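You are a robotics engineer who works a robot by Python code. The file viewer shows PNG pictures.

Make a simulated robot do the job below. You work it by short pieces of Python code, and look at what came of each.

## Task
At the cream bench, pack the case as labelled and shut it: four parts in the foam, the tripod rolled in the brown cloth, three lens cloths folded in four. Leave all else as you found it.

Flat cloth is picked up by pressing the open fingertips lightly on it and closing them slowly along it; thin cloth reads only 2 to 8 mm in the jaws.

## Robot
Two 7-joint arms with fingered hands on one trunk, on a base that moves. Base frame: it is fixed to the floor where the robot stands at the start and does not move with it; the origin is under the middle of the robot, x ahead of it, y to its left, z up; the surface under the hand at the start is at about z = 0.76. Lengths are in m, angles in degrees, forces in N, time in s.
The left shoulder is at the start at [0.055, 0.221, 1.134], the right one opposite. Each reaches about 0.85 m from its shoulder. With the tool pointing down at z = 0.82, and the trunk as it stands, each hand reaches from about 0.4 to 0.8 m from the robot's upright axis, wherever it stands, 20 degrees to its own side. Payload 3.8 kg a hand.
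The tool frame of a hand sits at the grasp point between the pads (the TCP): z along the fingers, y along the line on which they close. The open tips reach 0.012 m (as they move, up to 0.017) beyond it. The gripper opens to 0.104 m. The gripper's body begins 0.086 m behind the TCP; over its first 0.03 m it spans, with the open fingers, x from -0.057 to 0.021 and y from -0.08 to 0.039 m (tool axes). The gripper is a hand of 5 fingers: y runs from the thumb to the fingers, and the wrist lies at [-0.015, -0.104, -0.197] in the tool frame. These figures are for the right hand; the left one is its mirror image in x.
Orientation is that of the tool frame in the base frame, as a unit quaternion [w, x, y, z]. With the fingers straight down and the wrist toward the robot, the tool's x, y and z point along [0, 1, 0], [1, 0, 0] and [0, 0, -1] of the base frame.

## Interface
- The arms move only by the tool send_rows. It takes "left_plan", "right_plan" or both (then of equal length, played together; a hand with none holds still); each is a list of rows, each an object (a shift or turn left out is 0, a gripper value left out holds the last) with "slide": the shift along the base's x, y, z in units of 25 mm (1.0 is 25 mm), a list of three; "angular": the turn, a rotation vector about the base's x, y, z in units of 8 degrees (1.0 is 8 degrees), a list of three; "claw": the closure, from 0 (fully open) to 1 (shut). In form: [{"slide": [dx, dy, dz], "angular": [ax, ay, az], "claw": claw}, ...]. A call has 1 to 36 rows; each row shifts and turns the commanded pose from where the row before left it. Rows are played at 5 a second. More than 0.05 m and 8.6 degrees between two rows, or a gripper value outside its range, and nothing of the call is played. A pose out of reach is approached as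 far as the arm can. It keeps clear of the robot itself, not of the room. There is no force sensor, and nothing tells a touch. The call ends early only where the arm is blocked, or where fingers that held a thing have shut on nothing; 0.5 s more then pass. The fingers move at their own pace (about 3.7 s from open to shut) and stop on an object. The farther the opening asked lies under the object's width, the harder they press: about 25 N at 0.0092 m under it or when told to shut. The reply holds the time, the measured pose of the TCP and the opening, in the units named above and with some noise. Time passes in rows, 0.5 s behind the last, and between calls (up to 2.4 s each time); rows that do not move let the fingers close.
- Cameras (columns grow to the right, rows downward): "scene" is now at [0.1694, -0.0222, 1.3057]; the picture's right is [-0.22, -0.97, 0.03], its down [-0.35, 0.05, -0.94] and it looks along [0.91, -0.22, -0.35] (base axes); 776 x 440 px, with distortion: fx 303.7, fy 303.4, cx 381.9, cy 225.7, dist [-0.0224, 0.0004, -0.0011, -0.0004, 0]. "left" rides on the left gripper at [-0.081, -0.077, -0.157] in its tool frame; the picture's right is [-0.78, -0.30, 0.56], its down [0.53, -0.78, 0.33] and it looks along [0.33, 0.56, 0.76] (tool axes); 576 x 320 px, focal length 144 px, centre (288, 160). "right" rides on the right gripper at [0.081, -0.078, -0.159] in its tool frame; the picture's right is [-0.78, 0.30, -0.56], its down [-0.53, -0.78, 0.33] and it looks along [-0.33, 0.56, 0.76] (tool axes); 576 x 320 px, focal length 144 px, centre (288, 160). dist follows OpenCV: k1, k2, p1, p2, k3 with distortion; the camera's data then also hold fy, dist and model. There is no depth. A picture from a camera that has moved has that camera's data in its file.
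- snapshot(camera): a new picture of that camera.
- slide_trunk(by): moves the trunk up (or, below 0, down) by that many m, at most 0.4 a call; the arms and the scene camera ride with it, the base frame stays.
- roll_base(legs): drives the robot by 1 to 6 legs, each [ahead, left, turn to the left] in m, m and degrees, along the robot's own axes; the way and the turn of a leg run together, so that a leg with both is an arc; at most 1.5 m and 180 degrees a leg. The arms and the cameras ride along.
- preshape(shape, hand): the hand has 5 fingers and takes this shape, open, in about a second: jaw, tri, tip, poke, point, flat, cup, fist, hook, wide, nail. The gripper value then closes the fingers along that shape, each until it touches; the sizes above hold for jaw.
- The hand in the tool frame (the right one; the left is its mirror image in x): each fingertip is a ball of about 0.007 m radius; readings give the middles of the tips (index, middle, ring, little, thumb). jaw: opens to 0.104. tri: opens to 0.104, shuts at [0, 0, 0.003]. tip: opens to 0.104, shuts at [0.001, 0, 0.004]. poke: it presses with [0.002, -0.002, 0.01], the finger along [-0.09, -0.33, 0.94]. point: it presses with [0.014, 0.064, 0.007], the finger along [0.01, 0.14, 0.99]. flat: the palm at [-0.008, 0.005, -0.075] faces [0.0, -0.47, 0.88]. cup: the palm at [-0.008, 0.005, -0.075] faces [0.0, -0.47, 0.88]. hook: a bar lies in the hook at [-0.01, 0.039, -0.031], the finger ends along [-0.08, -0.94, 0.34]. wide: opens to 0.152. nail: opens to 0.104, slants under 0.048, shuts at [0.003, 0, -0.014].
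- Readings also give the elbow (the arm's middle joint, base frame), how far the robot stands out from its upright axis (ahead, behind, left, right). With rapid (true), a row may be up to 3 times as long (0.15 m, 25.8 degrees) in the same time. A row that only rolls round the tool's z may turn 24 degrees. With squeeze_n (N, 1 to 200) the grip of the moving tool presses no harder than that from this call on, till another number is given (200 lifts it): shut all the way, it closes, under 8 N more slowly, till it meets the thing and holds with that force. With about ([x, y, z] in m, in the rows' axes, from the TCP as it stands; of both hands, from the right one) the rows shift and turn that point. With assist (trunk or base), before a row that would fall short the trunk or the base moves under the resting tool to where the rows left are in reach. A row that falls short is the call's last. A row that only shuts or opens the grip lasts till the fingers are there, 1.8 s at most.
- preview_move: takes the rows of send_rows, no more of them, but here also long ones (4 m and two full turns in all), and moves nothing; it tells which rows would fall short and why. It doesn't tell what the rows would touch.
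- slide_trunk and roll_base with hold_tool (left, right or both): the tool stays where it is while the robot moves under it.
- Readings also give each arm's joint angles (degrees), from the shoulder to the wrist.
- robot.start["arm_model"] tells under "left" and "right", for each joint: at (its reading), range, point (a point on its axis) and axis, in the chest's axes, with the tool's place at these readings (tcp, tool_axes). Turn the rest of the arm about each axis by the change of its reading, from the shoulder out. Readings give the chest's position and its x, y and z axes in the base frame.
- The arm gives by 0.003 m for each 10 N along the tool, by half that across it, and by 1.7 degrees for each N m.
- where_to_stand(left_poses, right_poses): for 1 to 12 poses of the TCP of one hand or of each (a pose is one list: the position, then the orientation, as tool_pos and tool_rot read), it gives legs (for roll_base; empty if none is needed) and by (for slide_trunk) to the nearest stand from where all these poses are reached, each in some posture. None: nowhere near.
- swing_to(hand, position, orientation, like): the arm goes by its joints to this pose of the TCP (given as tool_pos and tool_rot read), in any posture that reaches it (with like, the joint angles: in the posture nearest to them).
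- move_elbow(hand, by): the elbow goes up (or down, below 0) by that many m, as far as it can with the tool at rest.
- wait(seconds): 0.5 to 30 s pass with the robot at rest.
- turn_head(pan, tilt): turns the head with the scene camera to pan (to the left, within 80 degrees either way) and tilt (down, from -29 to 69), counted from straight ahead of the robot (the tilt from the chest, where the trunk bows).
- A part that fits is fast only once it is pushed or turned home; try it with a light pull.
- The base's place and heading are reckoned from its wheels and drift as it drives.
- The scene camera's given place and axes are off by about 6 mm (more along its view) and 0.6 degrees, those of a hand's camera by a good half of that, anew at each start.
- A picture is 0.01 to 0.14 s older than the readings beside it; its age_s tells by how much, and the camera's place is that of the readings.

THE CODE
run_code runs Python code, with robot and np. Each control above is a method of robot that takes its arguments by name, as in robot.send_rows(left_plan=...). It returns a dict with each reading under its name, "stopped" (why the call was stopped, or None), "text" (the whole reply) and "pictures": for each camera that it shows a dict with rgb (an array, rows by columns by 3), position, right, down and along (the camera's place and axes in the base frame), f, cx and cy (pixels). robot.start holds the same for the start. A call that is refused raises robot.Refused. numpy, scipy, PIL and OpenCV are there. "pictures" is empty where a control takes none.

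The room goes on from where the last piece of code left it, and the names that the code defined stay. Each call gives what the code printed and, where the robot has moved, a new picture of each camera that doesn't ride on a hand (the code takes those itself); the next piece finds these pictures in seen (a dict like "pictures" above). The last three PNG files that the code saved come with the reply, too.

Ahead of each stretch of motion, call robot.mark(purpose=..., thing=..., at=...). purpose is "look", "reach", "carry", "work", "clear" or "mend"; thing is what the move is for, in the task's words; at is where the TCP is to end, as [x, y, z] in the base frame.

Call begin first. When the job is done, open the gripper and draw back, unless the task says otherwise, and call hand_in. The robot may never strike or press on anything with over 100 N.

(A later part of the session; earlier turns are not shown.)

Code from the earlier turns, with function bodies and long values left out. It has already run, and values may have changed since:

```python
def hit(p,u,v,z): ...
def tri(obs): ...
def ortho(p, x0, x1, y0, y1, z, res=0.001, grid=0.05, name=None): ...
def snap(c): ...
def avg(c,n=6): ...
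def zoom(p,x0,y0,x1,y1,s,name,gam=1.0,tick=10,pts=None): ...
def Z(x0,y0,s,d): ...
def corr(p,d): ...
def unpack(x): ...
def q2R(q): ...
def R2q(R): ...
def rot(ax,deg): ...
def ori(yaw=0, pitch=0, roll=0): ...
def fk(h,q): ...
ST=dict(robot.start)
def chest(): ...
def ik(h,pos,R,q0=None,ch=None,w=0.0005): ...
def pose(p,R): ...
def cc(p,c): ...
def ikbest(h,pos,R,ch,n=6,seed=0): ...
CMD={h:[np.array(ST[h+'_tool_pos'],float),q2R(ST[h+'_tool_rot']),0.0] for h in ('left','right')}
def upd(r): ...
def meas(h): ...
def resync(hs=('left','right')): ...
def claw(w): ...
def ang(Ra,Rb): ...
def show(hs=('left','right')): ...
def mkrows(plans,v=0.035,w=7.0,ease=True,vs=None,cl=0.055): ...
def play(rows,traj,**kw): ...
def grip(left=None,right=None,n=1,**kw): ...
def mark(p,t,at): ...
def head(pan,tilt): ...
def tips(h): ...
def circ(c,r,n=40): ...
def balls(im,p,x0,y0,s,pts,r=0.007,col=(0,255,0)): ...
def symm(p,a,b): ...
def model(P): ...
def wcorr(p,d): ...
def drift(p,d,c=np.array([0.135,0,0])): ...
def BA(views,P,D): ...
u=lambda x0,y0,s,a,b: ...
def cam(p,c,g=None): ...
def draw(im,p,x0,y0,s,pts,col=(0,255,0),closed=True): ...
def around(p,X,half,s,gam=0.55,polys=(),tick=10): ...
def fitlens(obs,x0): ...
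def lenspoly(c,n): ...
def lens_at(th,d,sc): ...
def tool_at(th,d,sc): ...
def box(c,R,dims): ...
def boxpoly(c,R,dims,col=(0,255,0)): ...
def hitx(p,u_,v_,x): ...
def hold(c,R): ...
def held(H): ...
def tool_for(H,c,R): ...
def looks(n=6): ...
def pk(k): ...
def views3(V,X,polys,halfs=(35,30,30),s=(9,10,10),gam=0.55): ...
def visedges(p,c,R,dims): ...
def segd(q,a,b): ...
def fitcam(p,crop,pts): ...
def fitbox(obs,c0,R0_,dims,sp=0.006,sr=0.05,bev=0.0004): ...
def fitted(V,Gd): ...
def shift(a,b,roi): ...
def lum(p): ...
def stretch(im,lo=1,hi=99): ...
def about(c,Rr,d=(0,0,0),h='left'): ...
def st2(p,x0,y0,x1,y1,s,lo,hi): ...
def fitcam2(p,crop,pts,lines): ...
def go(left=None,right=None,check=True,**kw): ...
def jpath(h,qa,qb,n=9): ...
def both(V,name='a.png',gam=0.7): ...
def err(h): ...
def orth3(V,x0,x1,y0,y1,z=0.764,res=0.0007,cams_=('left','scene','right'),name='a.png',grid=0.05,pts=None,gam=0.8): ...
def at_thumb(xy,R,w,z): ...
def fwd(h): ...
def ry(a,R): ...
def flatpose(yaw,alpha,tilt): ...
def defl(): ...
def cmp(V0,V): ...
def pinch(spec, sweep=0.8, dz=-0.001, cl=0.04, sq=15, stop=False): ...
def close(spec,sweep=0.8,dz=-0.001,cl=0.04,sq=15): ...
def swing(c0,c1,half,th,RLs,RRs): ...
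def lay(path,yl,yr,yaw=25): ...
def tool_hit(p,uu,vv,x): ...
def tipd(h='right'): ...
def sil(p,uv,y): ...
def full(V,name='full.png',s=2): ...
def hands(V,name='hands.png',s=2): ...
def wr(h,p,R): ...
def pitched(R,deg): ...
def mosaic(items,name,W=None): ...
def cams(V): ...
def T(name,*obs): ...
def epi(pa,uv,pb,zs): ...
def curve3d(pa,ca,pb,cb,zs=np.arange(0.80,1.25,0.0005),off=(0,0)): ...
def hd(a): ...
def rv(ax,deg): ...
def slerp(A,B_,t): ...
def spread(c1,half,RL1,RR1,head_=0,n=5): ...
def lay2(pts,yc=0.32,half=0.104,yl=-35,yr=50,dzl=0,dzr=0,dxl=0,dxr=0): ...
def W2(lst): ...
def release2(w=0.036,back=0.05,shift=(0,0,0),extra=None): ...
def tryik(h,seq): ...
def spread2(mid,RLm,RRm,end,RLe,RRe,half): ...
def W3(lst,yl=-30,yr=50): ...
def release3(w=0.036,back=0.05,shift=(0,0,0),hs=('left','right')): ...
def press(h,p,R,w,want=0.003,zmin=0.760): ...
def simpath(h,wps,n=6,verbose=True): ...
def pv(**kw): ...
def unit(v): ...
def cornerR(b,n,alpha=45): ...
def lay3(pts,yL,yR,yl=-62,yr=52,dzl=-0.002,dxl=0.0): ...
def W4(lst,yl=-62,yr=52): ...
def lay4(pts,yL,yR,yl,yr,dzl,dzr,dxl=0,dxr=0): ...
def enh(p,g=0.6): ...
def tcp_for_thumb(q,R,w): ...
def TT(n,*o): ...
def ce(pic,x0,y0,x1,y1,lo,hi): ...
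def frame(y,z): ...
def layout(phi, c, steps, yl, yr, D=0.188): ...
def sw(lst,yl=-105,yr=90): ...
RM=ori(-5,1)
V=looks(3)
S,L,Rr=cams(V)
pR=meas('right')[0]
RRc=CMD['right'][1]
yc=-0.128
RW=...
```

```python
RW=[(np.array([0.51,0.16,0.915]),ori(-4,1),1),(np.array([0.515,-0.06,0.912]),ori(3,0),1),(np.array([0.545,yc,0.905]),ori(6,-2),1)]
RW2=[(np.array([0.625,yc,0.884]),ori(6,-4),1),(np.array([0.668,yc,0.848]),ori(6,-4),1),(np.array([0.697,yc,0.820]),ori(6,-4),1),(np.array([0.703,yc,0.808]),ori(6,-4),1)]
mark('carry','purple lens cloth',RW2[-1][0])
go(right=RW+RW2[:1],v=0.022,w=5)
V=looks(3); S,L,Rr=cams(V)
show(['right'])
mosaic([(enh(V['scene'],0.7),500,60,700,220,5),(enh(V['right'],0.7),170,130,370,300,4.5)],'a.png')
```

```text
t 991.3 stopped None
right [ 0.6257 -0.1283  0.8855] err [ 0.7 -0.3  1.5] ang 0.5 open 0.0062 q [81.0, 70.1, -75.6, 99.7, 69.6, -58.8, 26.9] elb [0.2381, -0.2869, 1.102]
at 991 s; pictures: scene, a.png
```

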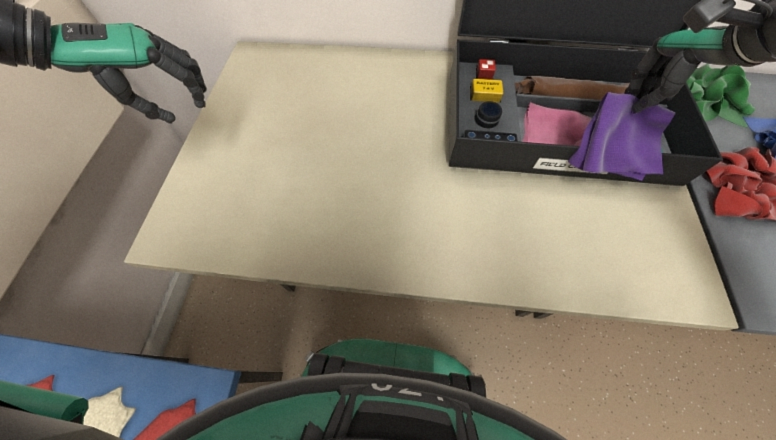

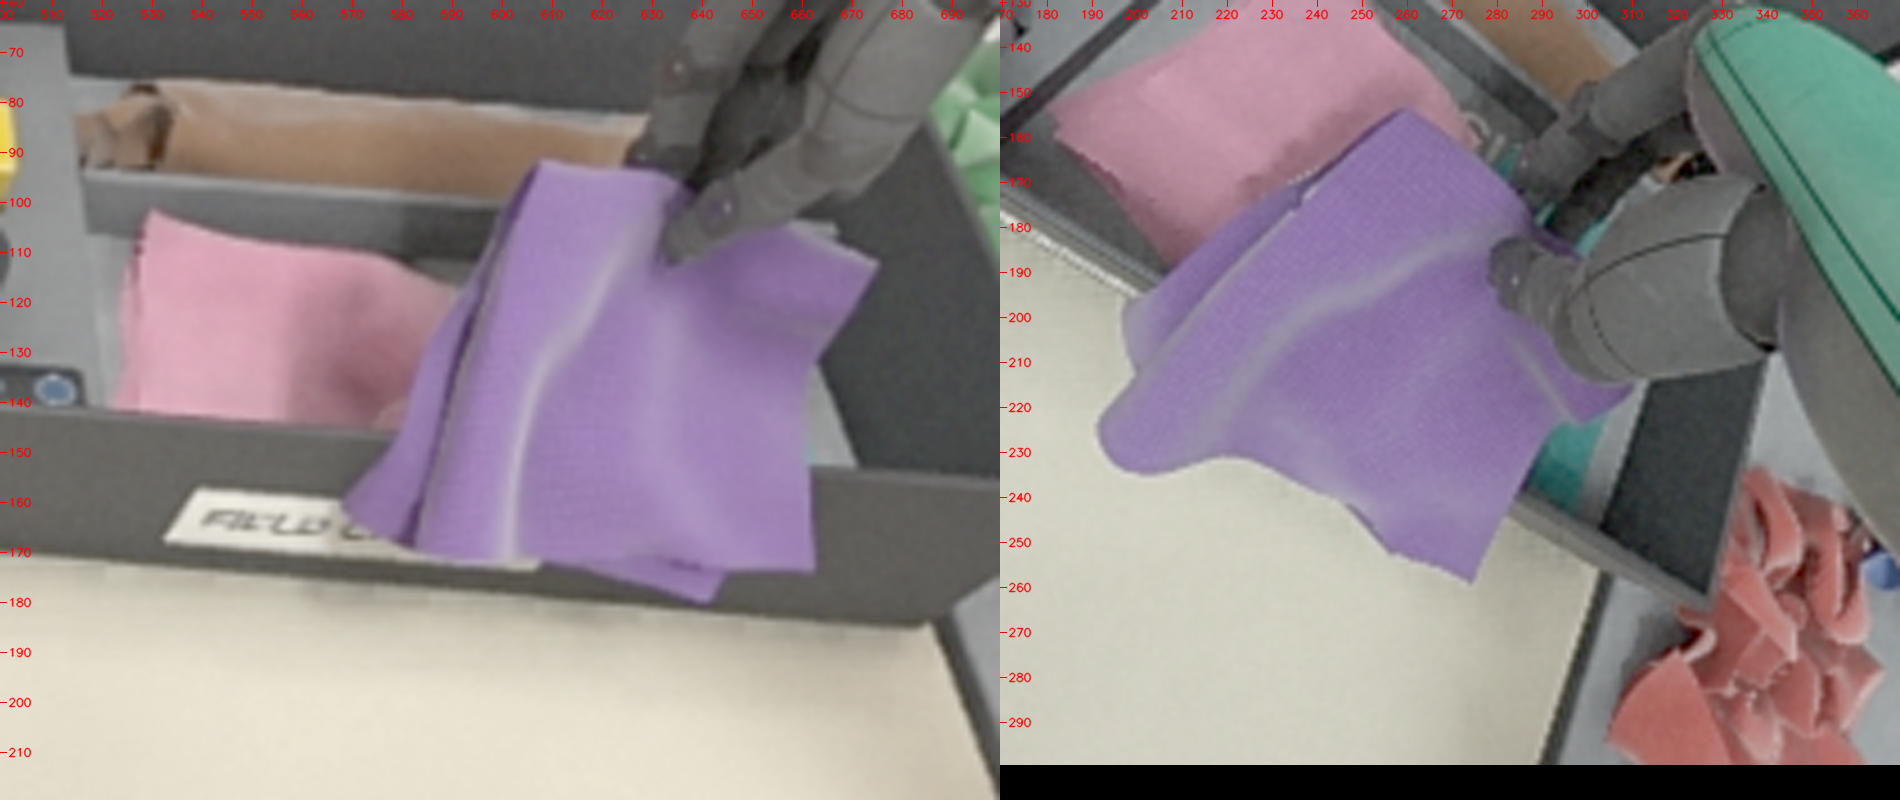

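```python
go(right=RW2[1:],v=0.01)
V=looks(3); S,L,Rr=cams(V)
show(['right']); print(tips('right'))
mosaic([(enh(V['scene'],0.7),500,50,700,190,5),(enh(V['right'],0.7),170,130,370,300,4.5)],'a.png')
```

```text
t 994.3 stopped None
right [ 0.7036 -0.1282  0.8094] err [ 0.6 -0.2  1.4] ang 0.5 open 0.0062 q [78.5, 53.2, -79.0, 73.8, 70.1, -50.0, 18.3] elb [0.3039, -0.2379, 1.0688]
[[ 0.7139 -0.1214  0.8044]
 [ 0.7149 -0.1385  0.8045]
 [ 0.7127 -0.1551  0.8089]
 [ 0.7162 -0.1702  0.8209]
 [ 0.6995 -0.1273  0.8083]]
at 994 s; pictures: scene, a.png
```

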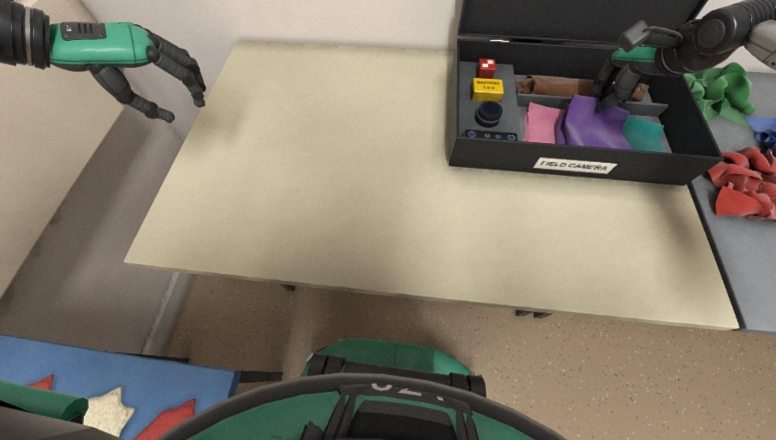

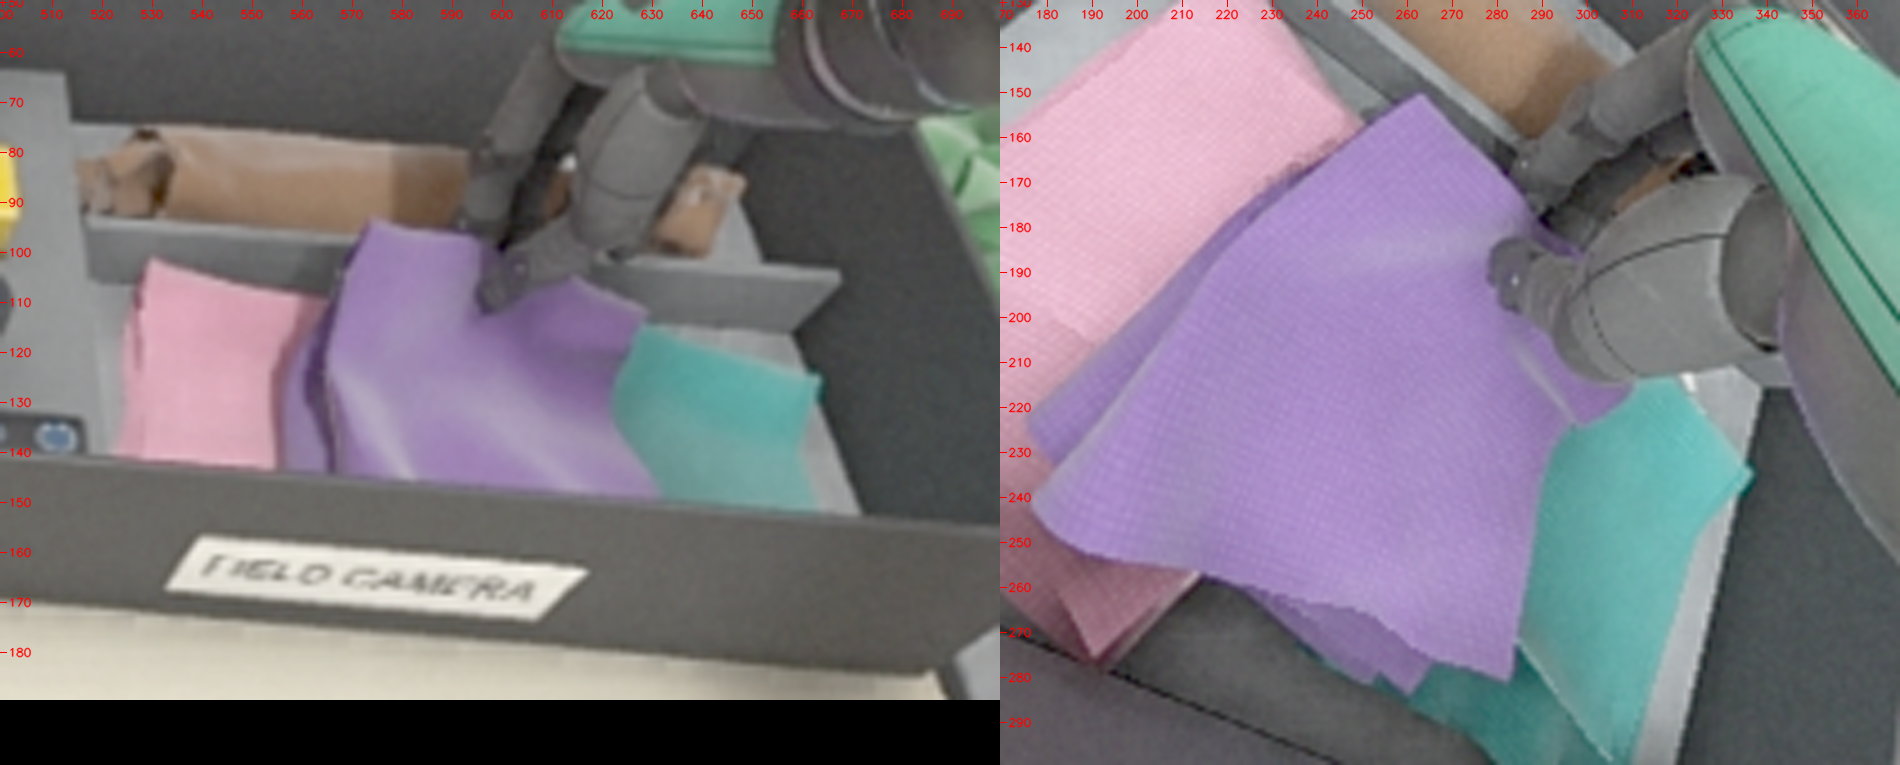

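```python
RW=[(np.array([0.705,yc,0.806]),ori(6,-12),1),(np.array([0.708,yc,0.812]),ori(6,-12),claw(0.022)),(np.array([0.712,yc,0.828]),ori(6,-10),claw(0.034)),(np.array([0.70,yc,0.885]),ori(6,-4),claw(0.034))]
mark('clear','purple lens cloth',RW[-1][0])
go(right=RW,v=0.01,cl=0.08)
V=looks(4); S,L,Rr=cams(V)
show(['right'])
mosaic([(enh(V['scene'],0.7),500,50,700,190,5),(enh(V['right'],0.7),150,140,350,320,4.5)],'a.png')
```

```text
t 997.2 stopped None
right [ 0.7    -0.1291  0.887 ] err [ 0.  -1.1  2. ] ang 0.8 open 0.0331 q [83.8, 56.1, -74.8, 78.8, 71.7, -59.6, 17.6] elb [0.298, -0.2481, 1.0918]
at 997 s; pictures: scene, a.png
```

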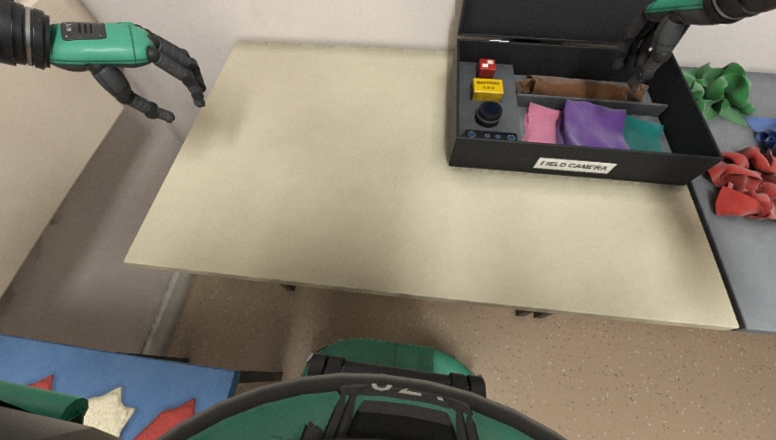

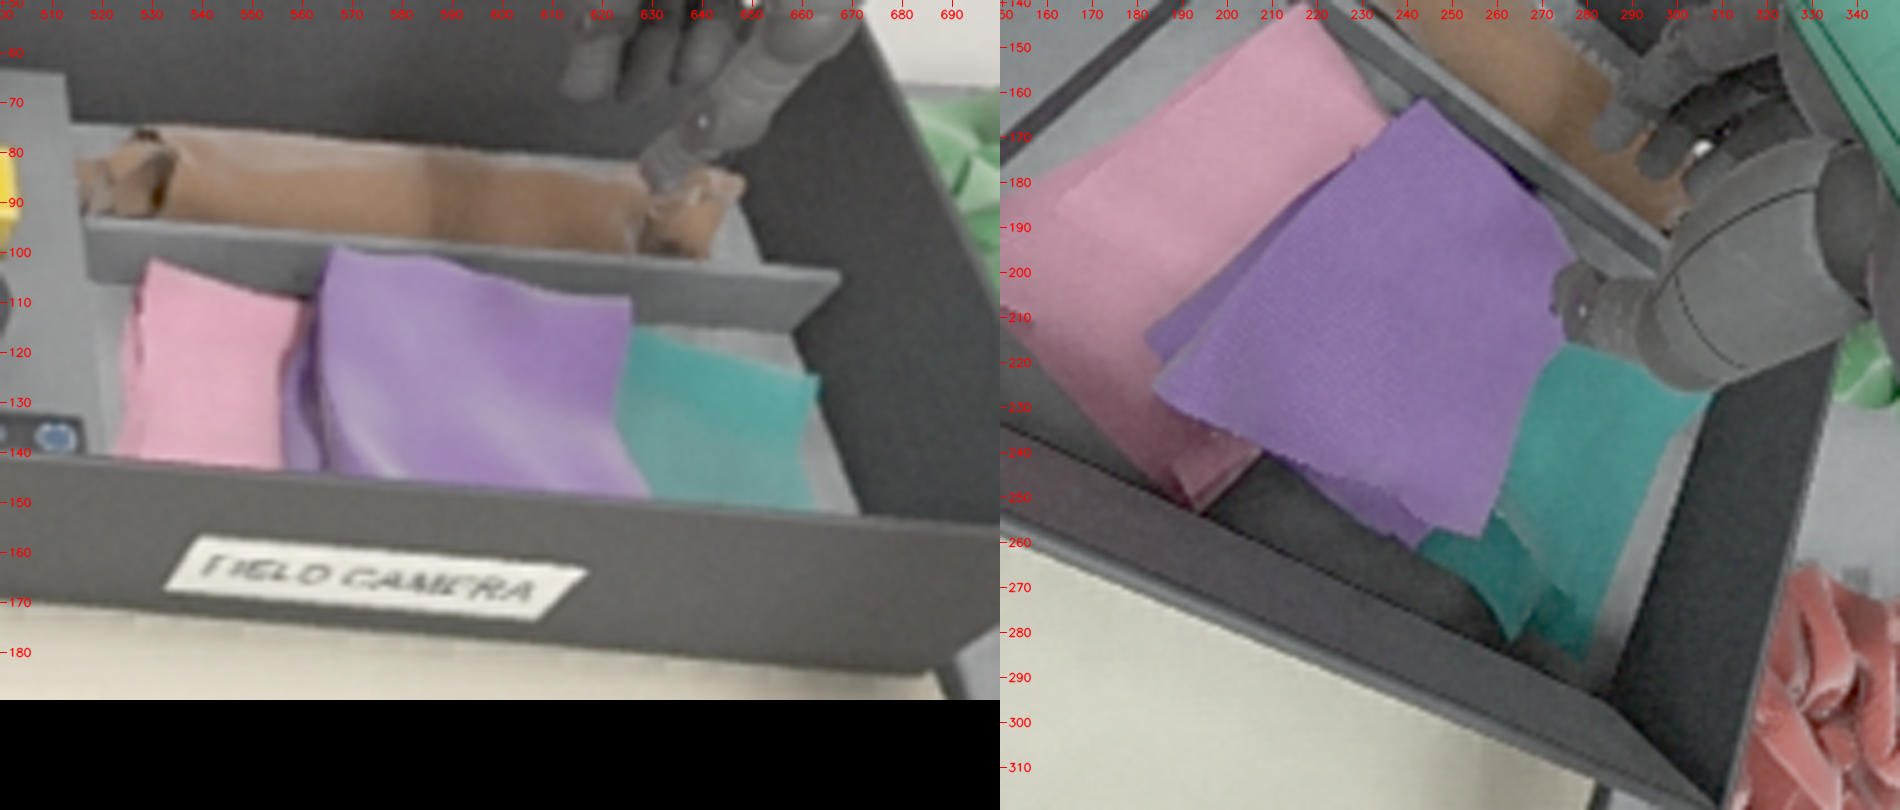

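```python
T('foldfold',(S,566,99),(Rr,244,161))
T('ridge R',(S,625.5,109),(Rr,279,200))
print([np.round(hit(Rr,*uv,0.795),3) for uv in [(184,225),(257,259),(181.5,214),(243,262)]])
head(-15,25)
V=looks(6); S,L,Rr=cams(V)
full(V); hands(V)
```

```text
foldfold [ 0.7222 -0.0737  0.8085] [[-0.3, -0.2], [0.1, 0.4]]
ridge R [ 0.698  -0.1683  0.8183] [[-3.7, -0.8], [1.8, 3.0]]
[array([ 0.602, -0.065,  0.795]), array([ 0.608, -0.187,  0.795]), array([ 0.612, -0.053,  0.795]), array([ 0.596, -0.167,  0.795])]
at 999 s; pictures: scene, full.png, hands.png
```

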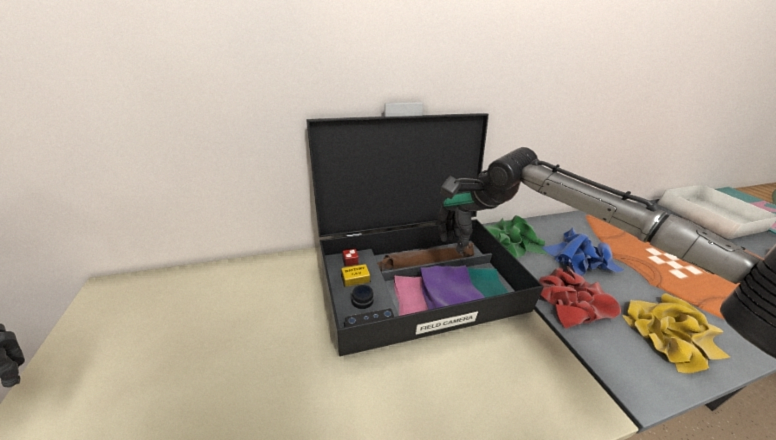

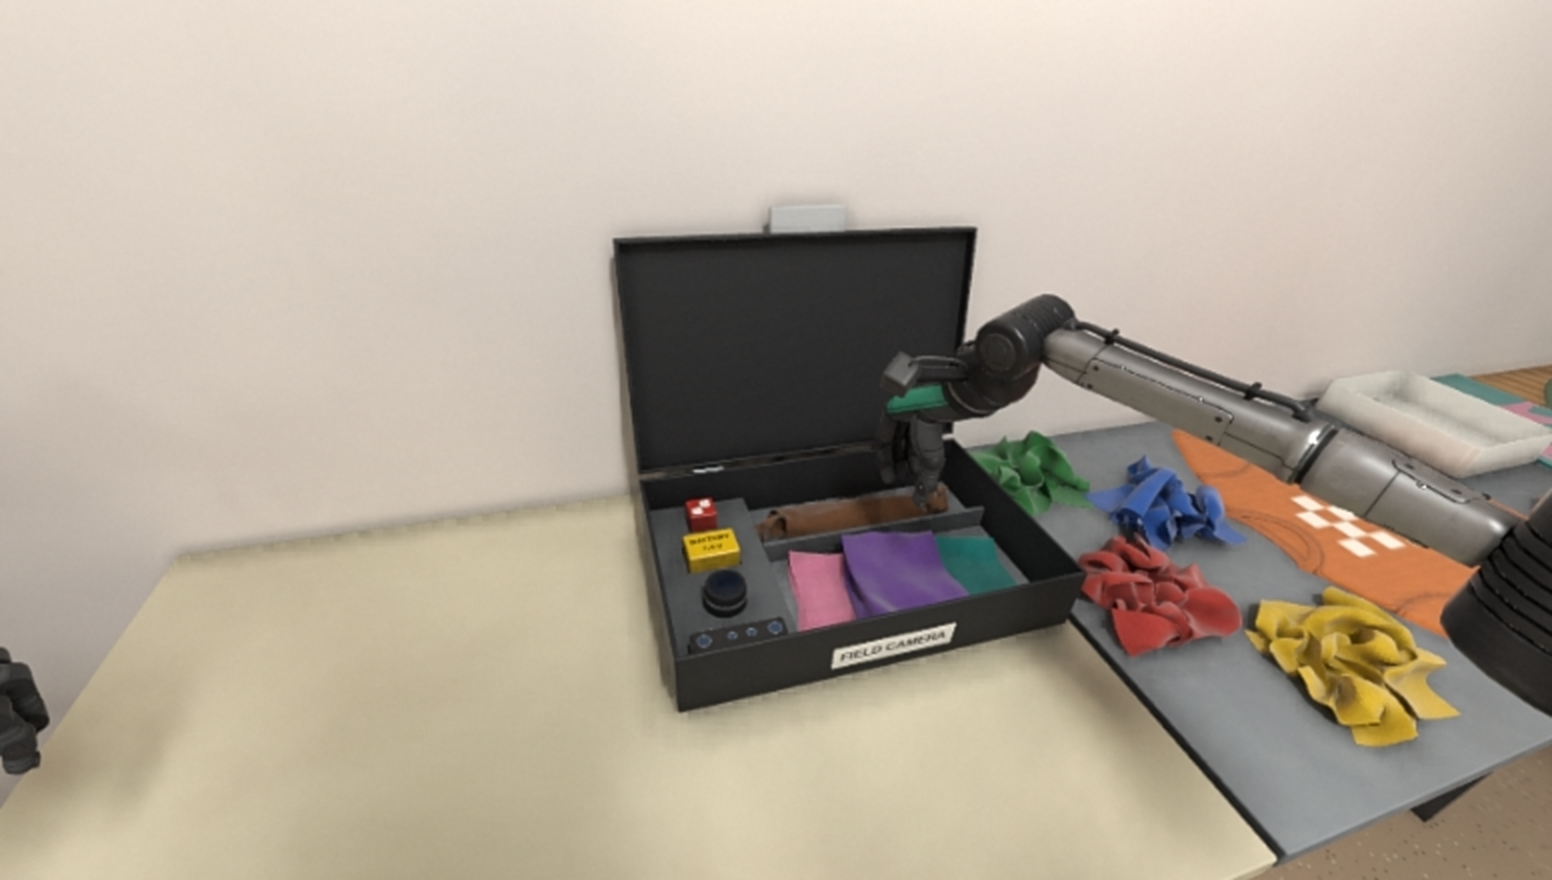

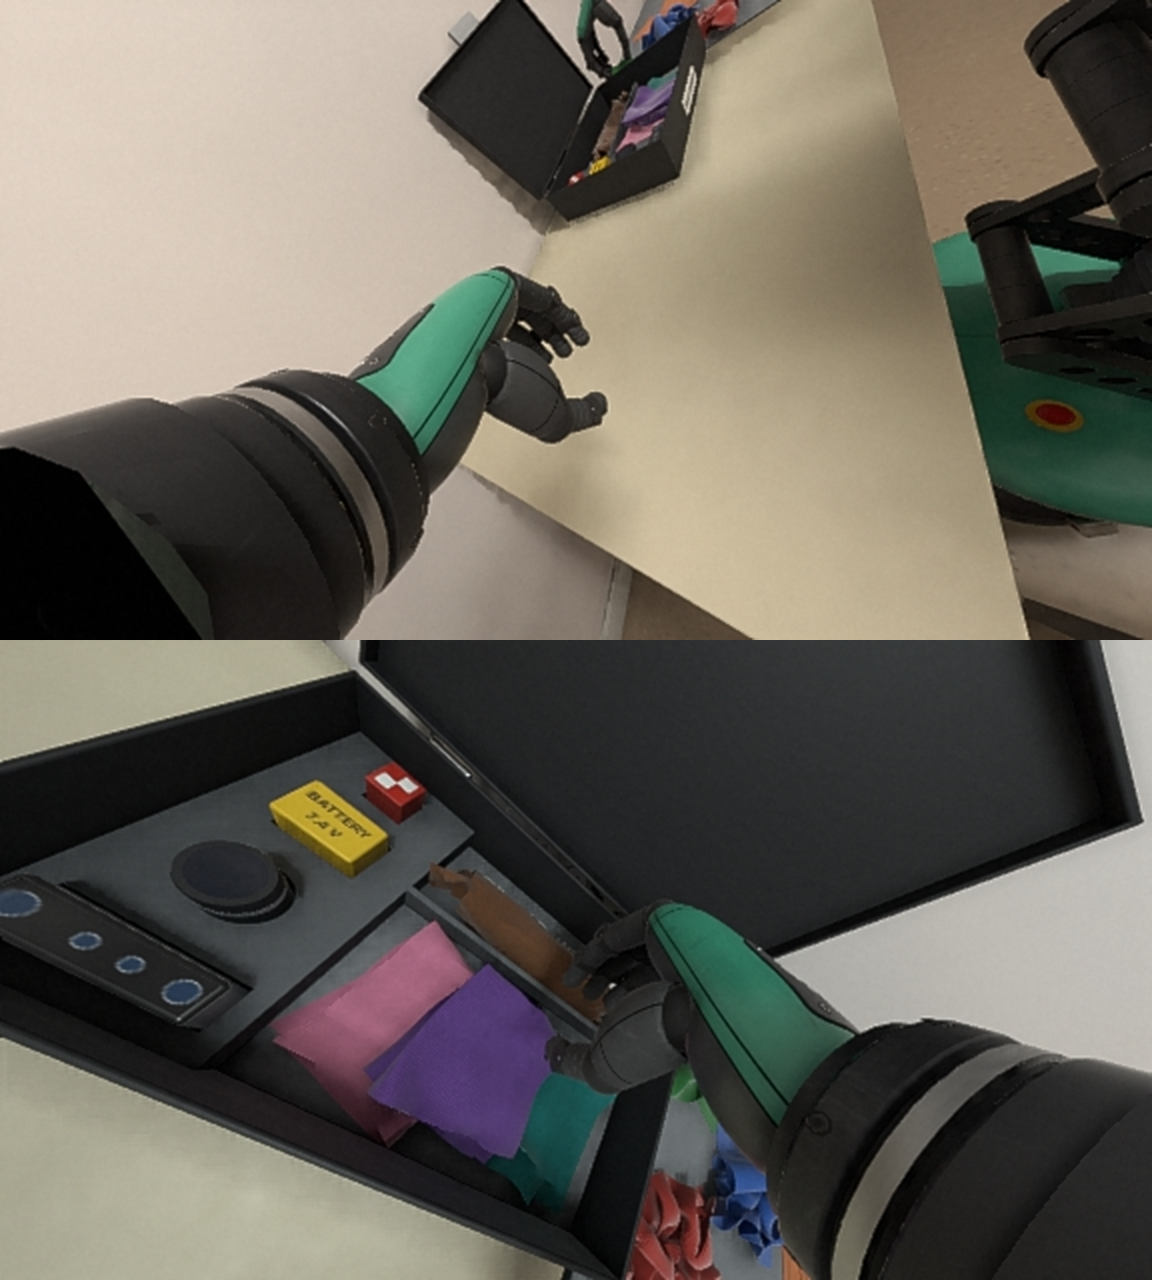

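```python
mosaic([(enh(V['left'],0.6),195,0,355,130,11)],'a.png')
mosaic([(enh(V['scene'],0.6),295,90,345,140,12),(enh(V['scene'],0.6),375,90,435,130,12),(enh(V['scene'],0.6),465,100,505,140,12)],'b.png')
mosaic([(enh(V['scene'],0.6),305,215,365,265,12),(enh(V['right'],0.6),165,0,245,70,9)],'c.png')
```

```text
at 999 s; pictures: a.png, b.png, c.png
```

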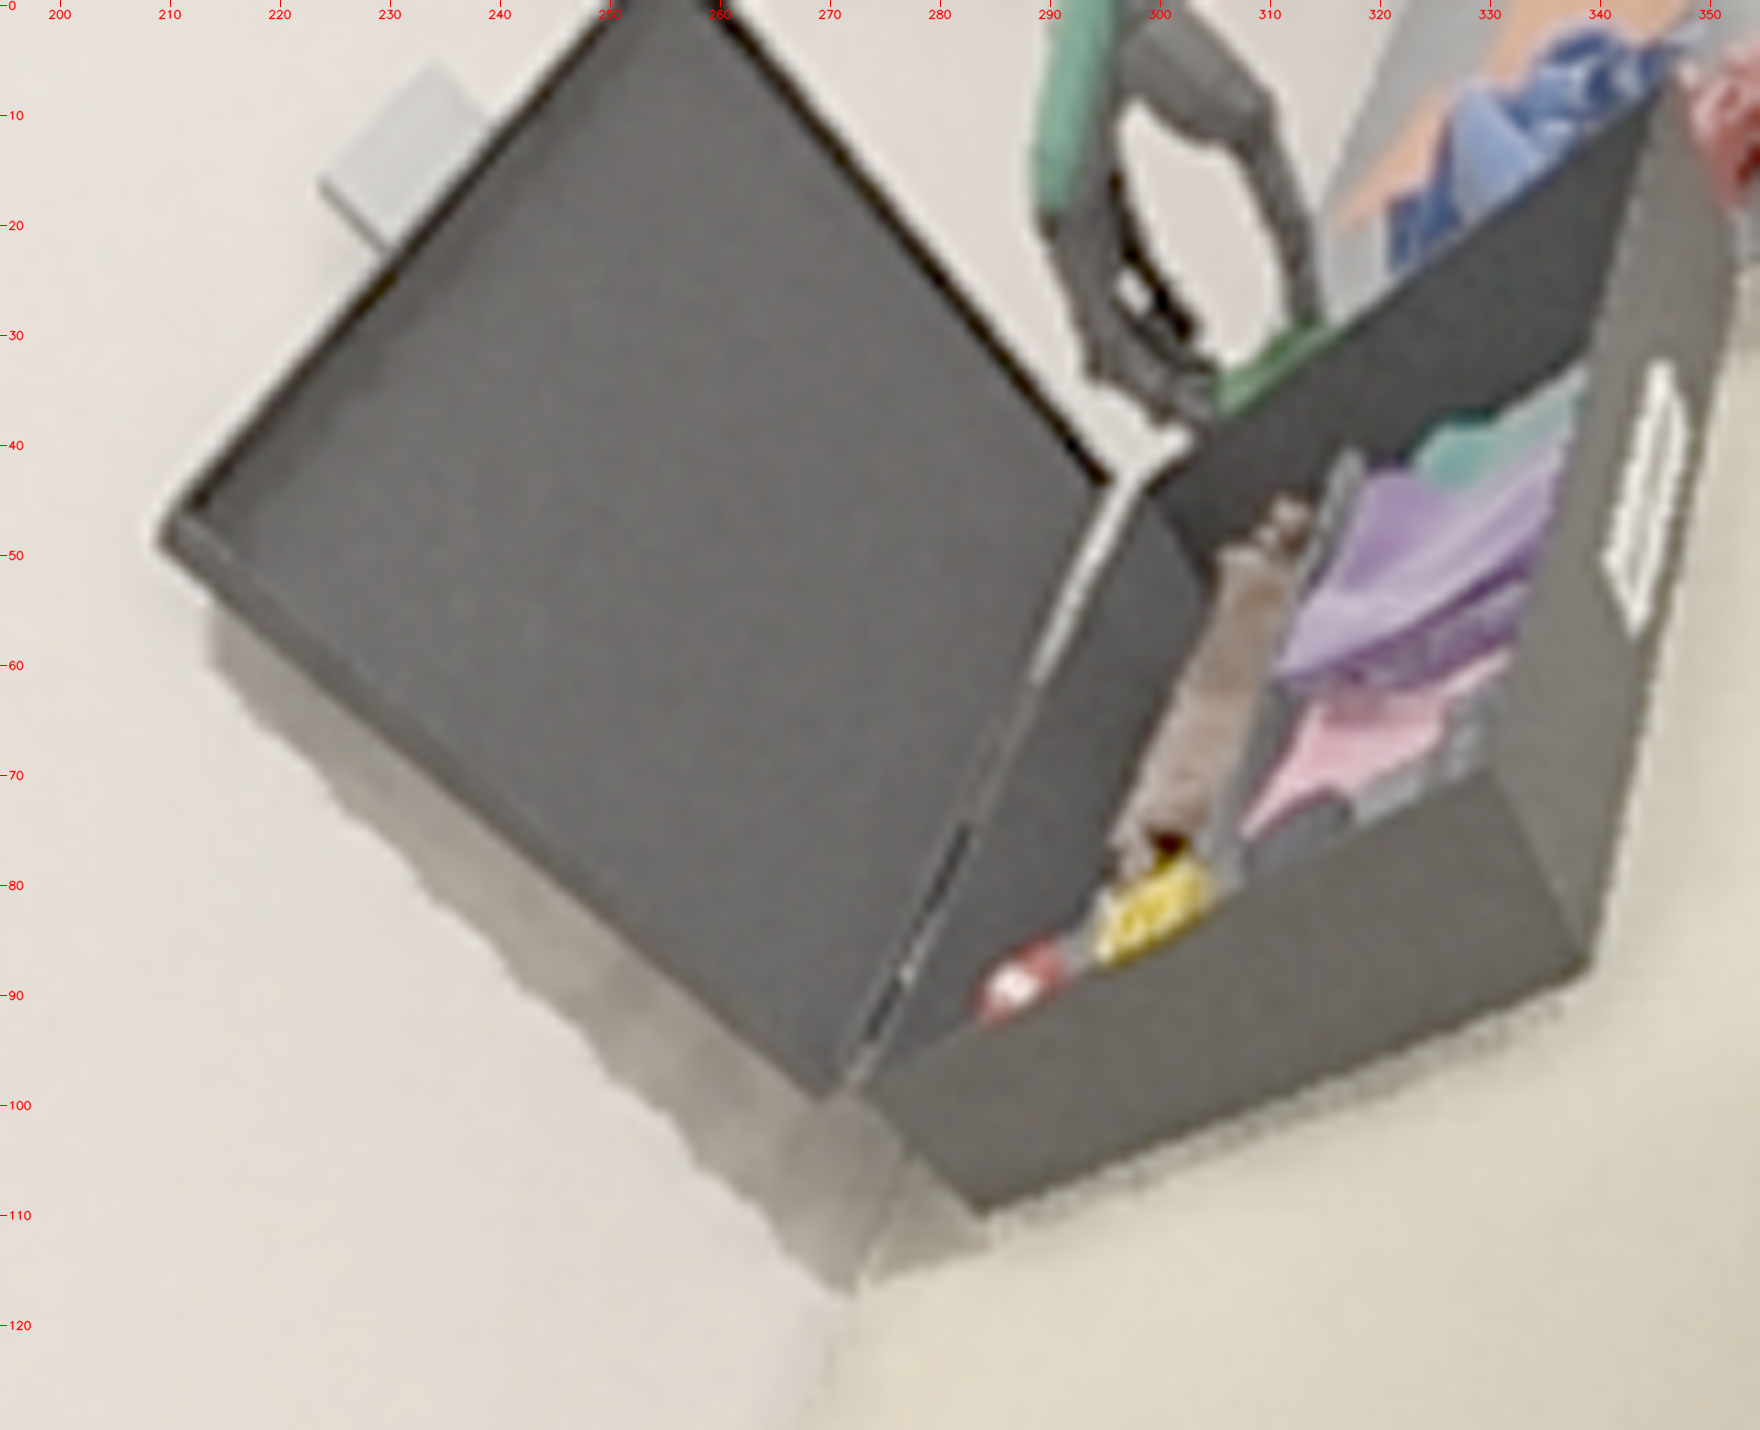

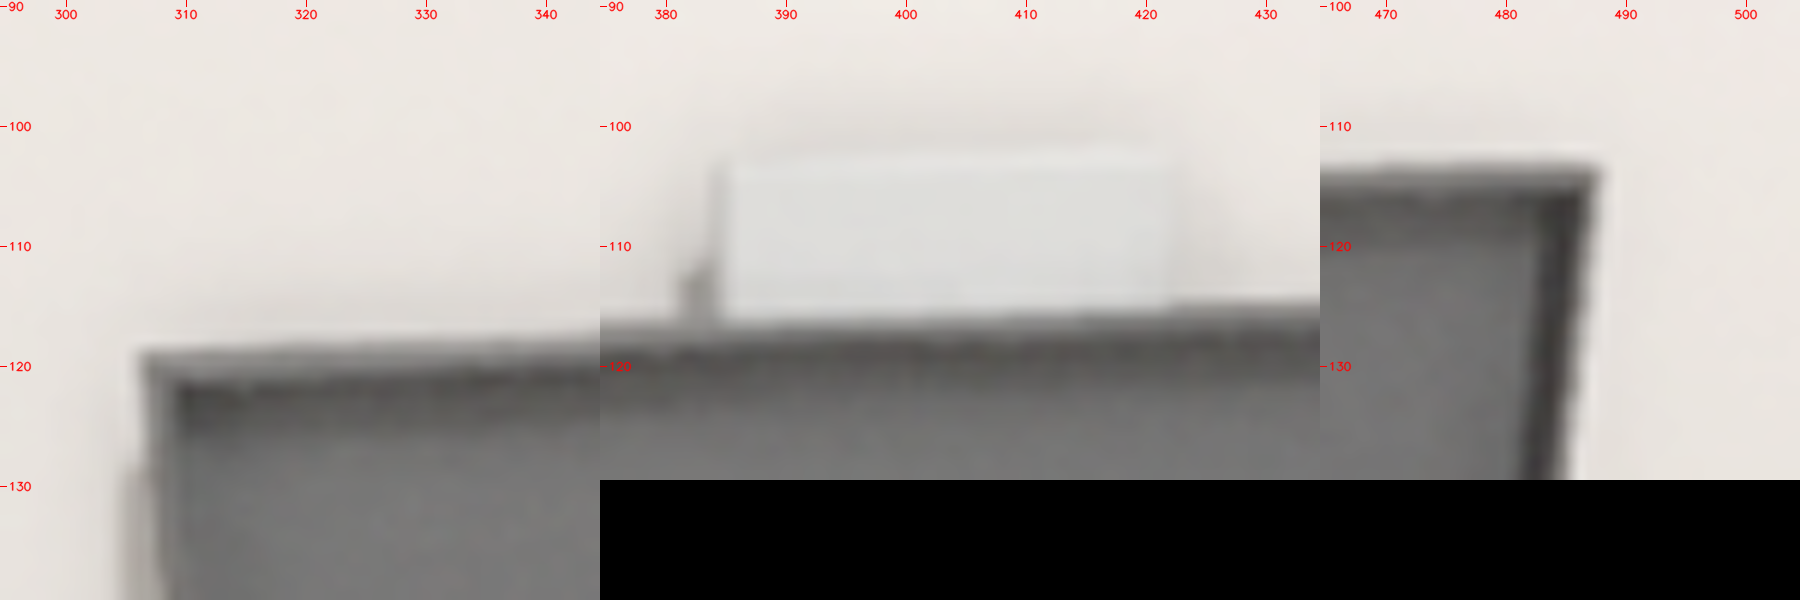

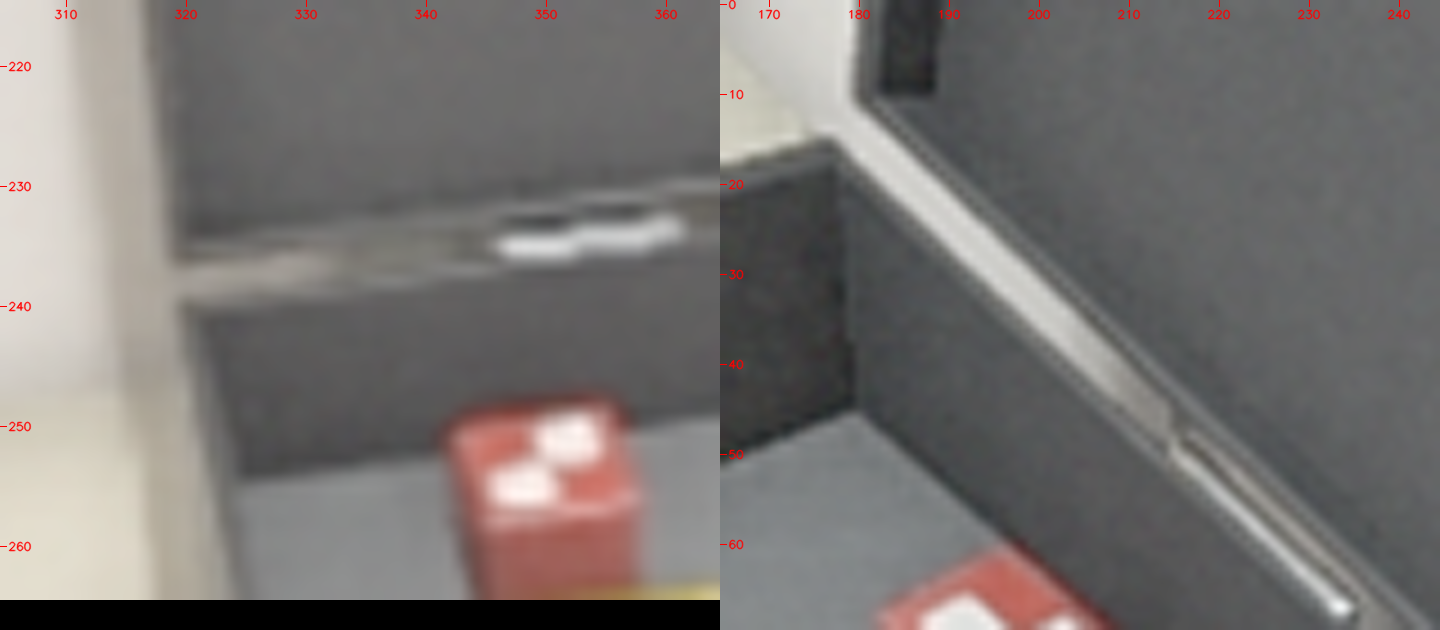

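```python
T('lid TL front',(S,306.3,119),(L,210.5,45.3))
T('lid TR front',(S,488,113.3),(Rr,571,90.5))
T('lid BL',(S,319,236),(L,269.5,100),(Rr,180,10.5))
T('case back L top',(S,319,240),(L,272,99),(Rr,177,15))
T('hinge L a',(S,346,235),(Rr,215,50.5))
T('hinge L b',(S,361.5,233.5),(Rr,234,67))
T('tab TL',(S,384.5,102.7),(L,223.6,16))
T('tab TR',(S,422.3,101.5),(L,234,5.3))
T('case front L top',(S,339,329.5),(L,330,69))
T('case front L bot',(S,339.5,355.5),(L,339.2,87.5))
print('case back bot',hit(L,284,110.3,0.762),'wall junction',hit(L,272.5,117,0.762),hit(L,268,130,0.762),hit(S,200,262,0.762),hit(S,300,248,0.762))
def hitx(c,u_,v_,x):
    a=np.array(c['position']); b=hit(c,u_,v_,a[2]-0.1); d=b-a
    return a+d*(x-a[0])/d[0]
def hity(c,u_,v_,y):
    a=np.array(c['position']); b=hit(c,u_,v_,a[2]-0.1); d=b-a
    return a+d*(y-a[1])/d[1]
print('lid TL back',hity(L,208.5,48.7,0.141),'front',hity(L,210.5,45.3,0.141))
print(ST.keys() if isinstance(ST,dict) else '')
```

```text
lid TL front [0.8859 0.1464 1.109 ] [[0.3, 0.6], [-0.4, -0.2]]
lid TR front [ 0.894  -0.2799  1.1105] [[-0.4, -0.1], [0.0, 0.9]]
lid BL [0.8461 0.1484 0.8443] [[-1.6, -0.1], [1.2, -0.3], [2.3, -1.2]]
case back L top [0.8351 0.1467 0.8415] [[-0.4, -0.6], [0.9, 0.1], [0.6, -1.4]]
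hinge L a [0.8351 0.0797 0.8425] [[0.3, 0.7], [0.3, -1.2]]
hinge L b [0.8342 0.0419 0.8441] [[0.0, 0.0], [0.0, -0.0]]
tab TL [ 0.9088 -0.0243  1.1355] [[-0.2, -0.5], [0.3, 0.2]]
tab TR [ 0.9103 -0.1142  1.1358] [[-0.0, -0.1], [0.1, 0.0]]
case front L top [0.5688 0.1373 0.8418] [[-0.2, -1.1], [0.6, 0.1]]
case front L bot [0.5668 0.1396 0.771 ] [[-0.2, -1.2], [0.6, 0.1]]
case back bot [0.8429 0.1342 0.762 ] wall junction [0.9161 0.153  0.762 ] [0.9041 0.2381 0.762 ] [0.9095 0.4421 0.762 ] [0.9161 0.1952 0.762 ]
lid TL back [0.9115 0.141  1.108 ] front [0.8913 0.141  1.1083]
dict_keys(['stopped', 'text', 't', 'left_tool_pos', 'left_tool_rot', 'left_opening', 'left_shape', 'left_fingertips', 'left_joint angles', 'left_elbow', 'right_tool_pos', 'right_tool_rot', 'right_opening', 'right_shape', 'right_fingertips', 'right_joint angles', 'right_elbow', 'trunk travel left (down, up)', 'robot x, y, heading', 'stands out', 'chest position', 'chest axes', 'head pan, tilt', 'pictures', 'arm_model', "left joints allow a turn about the tool's z of", "right joints allow a turn about the tool's z of", 'right hand out of reach, approached as far as the arm can', 'stopped in row 9 (right hand)', 'stopped in row 5 (right hand)', 'stopped in row 6 (right hand)', 'stopped in row 6 (left hand)'])
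at 999 s; pictures: none, as the robot has not moved
```

```python
HG=np.array([0.838,0.0,0.843])
def lidp(th,r,n,y):
    t=np.radians(th); p=HG+r*np.array([-np.cos(t),0,np.sin(t)])+n*np.array([np.sin(t),0,np.cos(t)]); p[1]=y; p[0]+=-0.02*(y+0.07); return p
def Rhook(a,tilt):
    return rv([0,1,0],-tilt)@rv([0,0,1],a)@frame([1,0,0],[0,-1,0])
def tcp_for_mid(q,R,w): return np.array(q)-R@np.array([0.011,w/2+0.0075,0.004])
for a,tl in [(45,0),(38,0),(40,-8)]:
    Rk=Rhook(a,tl); q=lidp(101,0.155,0.019+0.014,0.130); p=tcp_for_mid(q,Rk,0.055)
    wv=wr('left',p,Rk); print(a,tl,np.round(q,3),np.round(p,3),np.round(wv,3),np.linalg.norm(wv-np.array([0.111,0.417,1.134])).round(3))
    print(pv(left=[(np.array([0.66,0.36,0.98]),slerp(CMD['left'][1],Rk,0.6),claw(0.05)),(p,Rk,claw(0.055))]))
print(ST['trunk travel left (down, up)'],ST['robot x, y, heading'],ST['stands out'],ST['chest position'])
```

```text
45 0 [0.896 0.13  0.989] [0.868 0.108 1.   ] [0.656 0.174 0.985] 0.615
every row is in reach
left 
38 0 [0.896 0.13  0.989] [0.866 0.112 1.   ] [0.663 0.203 0.985] 0.61
every row is in reach
left 
40 -8 [0.896 0.13  0.989] [0.868 0.111 1.004] [0.662 0.195 1.018] 0.605
every row is in reach
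left 
[-0.212, 0.244] [0.0558, 0.1956, 0.3] [0.7, 0.36, 0.57, 0.52] [0.0752, 0.1986, 1.1394]
at 999 s; pictures: scene
```

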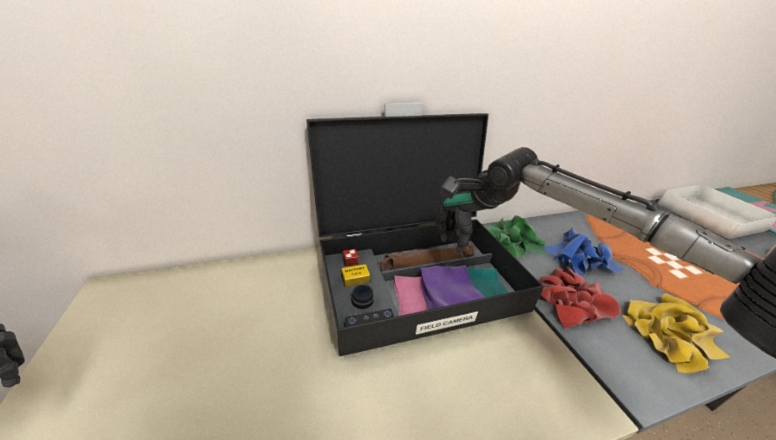

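```python
show(['left','right'])
V=looks(1); S,L,Rr=cams(V)
full(V)
print(HG)
```

```text
t 998.5 stopped None
left [0.5044 0.5446 0.9231] err [-0.6 -0.4 -1.9] ang 0.4 open 0.0359 q [76.1, 96.5, -75.0, 109.2, -48.8, 49.7, 119.4] elb [0.1109, 0.713, 1.142]
right [ 0.7001 -0.129   0.8866] err [ 0.1 -1.   1.6] ang 0.8 open 0.0331 q [83.8, 56.0, -74.8, 78.7, 71.8, -59.7, 17.5] elb [0.298, -0.2481, 1.0918]
[0.838 0.    0.843]
at 999 s; pictures: full.png
```

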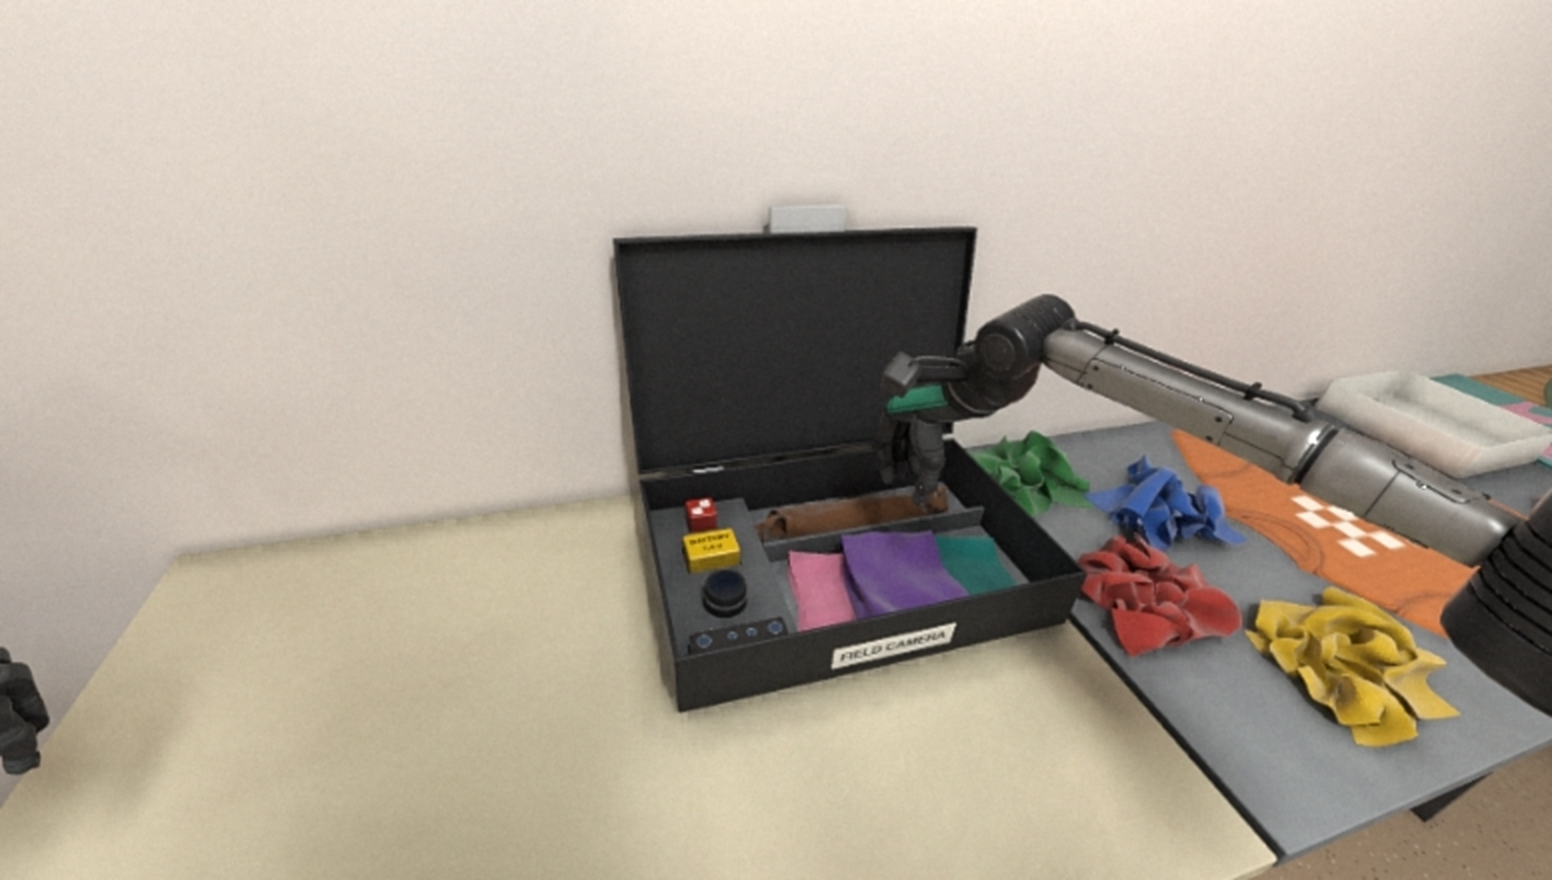

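```python
Rh=Rhook(42,-8); w=0.055
q=lidp(101,0.155,0.033,0.130); ph=tcp_for_mid(q,Rh,w); print(q,ph)
pre=ph+np.array([-0.015,0.045,0])
Lw=[(np.array([0.66,0.36,0.98]),slerp(CMD['left'][1],Rh,0.65),claw(w)),(pre,Rh,claw(w))]
Rw=[(np.array([0.705,-0.11,1.04]),ori(3,10),claw(0.05)),(np.array([0.755,-0.07,1.19]),ori(0,25),claw(0.05))]
print(pv(left=Lw,right=Rw,v=0.03))
print(tips('left'))
```

```text
[0.896  0.13   0.9889] [0.8691 0.1096 1.0037]
every row is in reach
left 
[[0.5138 0.5214 0.9242]
 [0.5268 0.5306 0.9249]
 [0.5412 0.5402 0.9283]
 [0.5528 0.5485 0.9405]
 [0.491  0.5639 0.9144]]
at 999 s; pictures: scene
```

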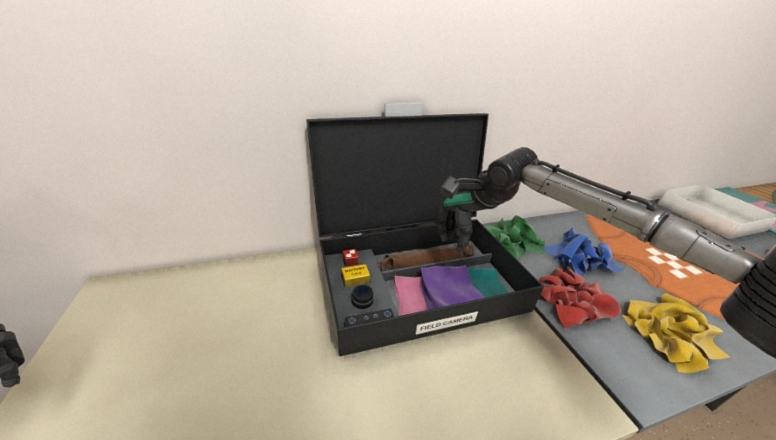

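```python
mark('reach','lid of the case',pre.tolist())
r=go(left=Lw,right=Rw,v=0.03)
show(['left','right']); print(tips('left')); print(tips('right'))
V=looks(1); S,L,Rr=cams(V)
hands(V); full(V)
```

```text
t 1003.4 stopped None
left [0.8535 0.1539 1.0017] err [-0.6 -0.7 -2. ] ang 0.4 open 0.0534 q [67.8, 4.1, -52.5, 56.1, -16.5, -30.6, 153.0] elb [0.374, 0.4179, 0.9982]
right [ 0.7549 -0.0704  1.1919] err [-0.1 -0.4  1.9] ang 0.9 open 0.0491 q [106.1, 48.9, -67.1, 82.0, 58.1, -66.3, 32.4] elb [0.3251, -0.2241, 1.1719]
[[0.882  0.1743 1.0042]
 [0.8796 0.1737 0.9877]
 [0.8753 0.177  0.9705]
 [0.8665 0.1877 0.956 ]
 [0.8287 0.1281 1.0051]]
[[ 0.786  -0.0638  1.2012]
 [ 0.7856 -0.0813  1.2016]
 [ 0.7844 -0.0988  1.2049]
 [ 0.7811 -0.1123  1.2169]
 [ 0.7258 -0.0711  1.1757]]
at 1003 s; pictures: scene, hands.png, full.png
```

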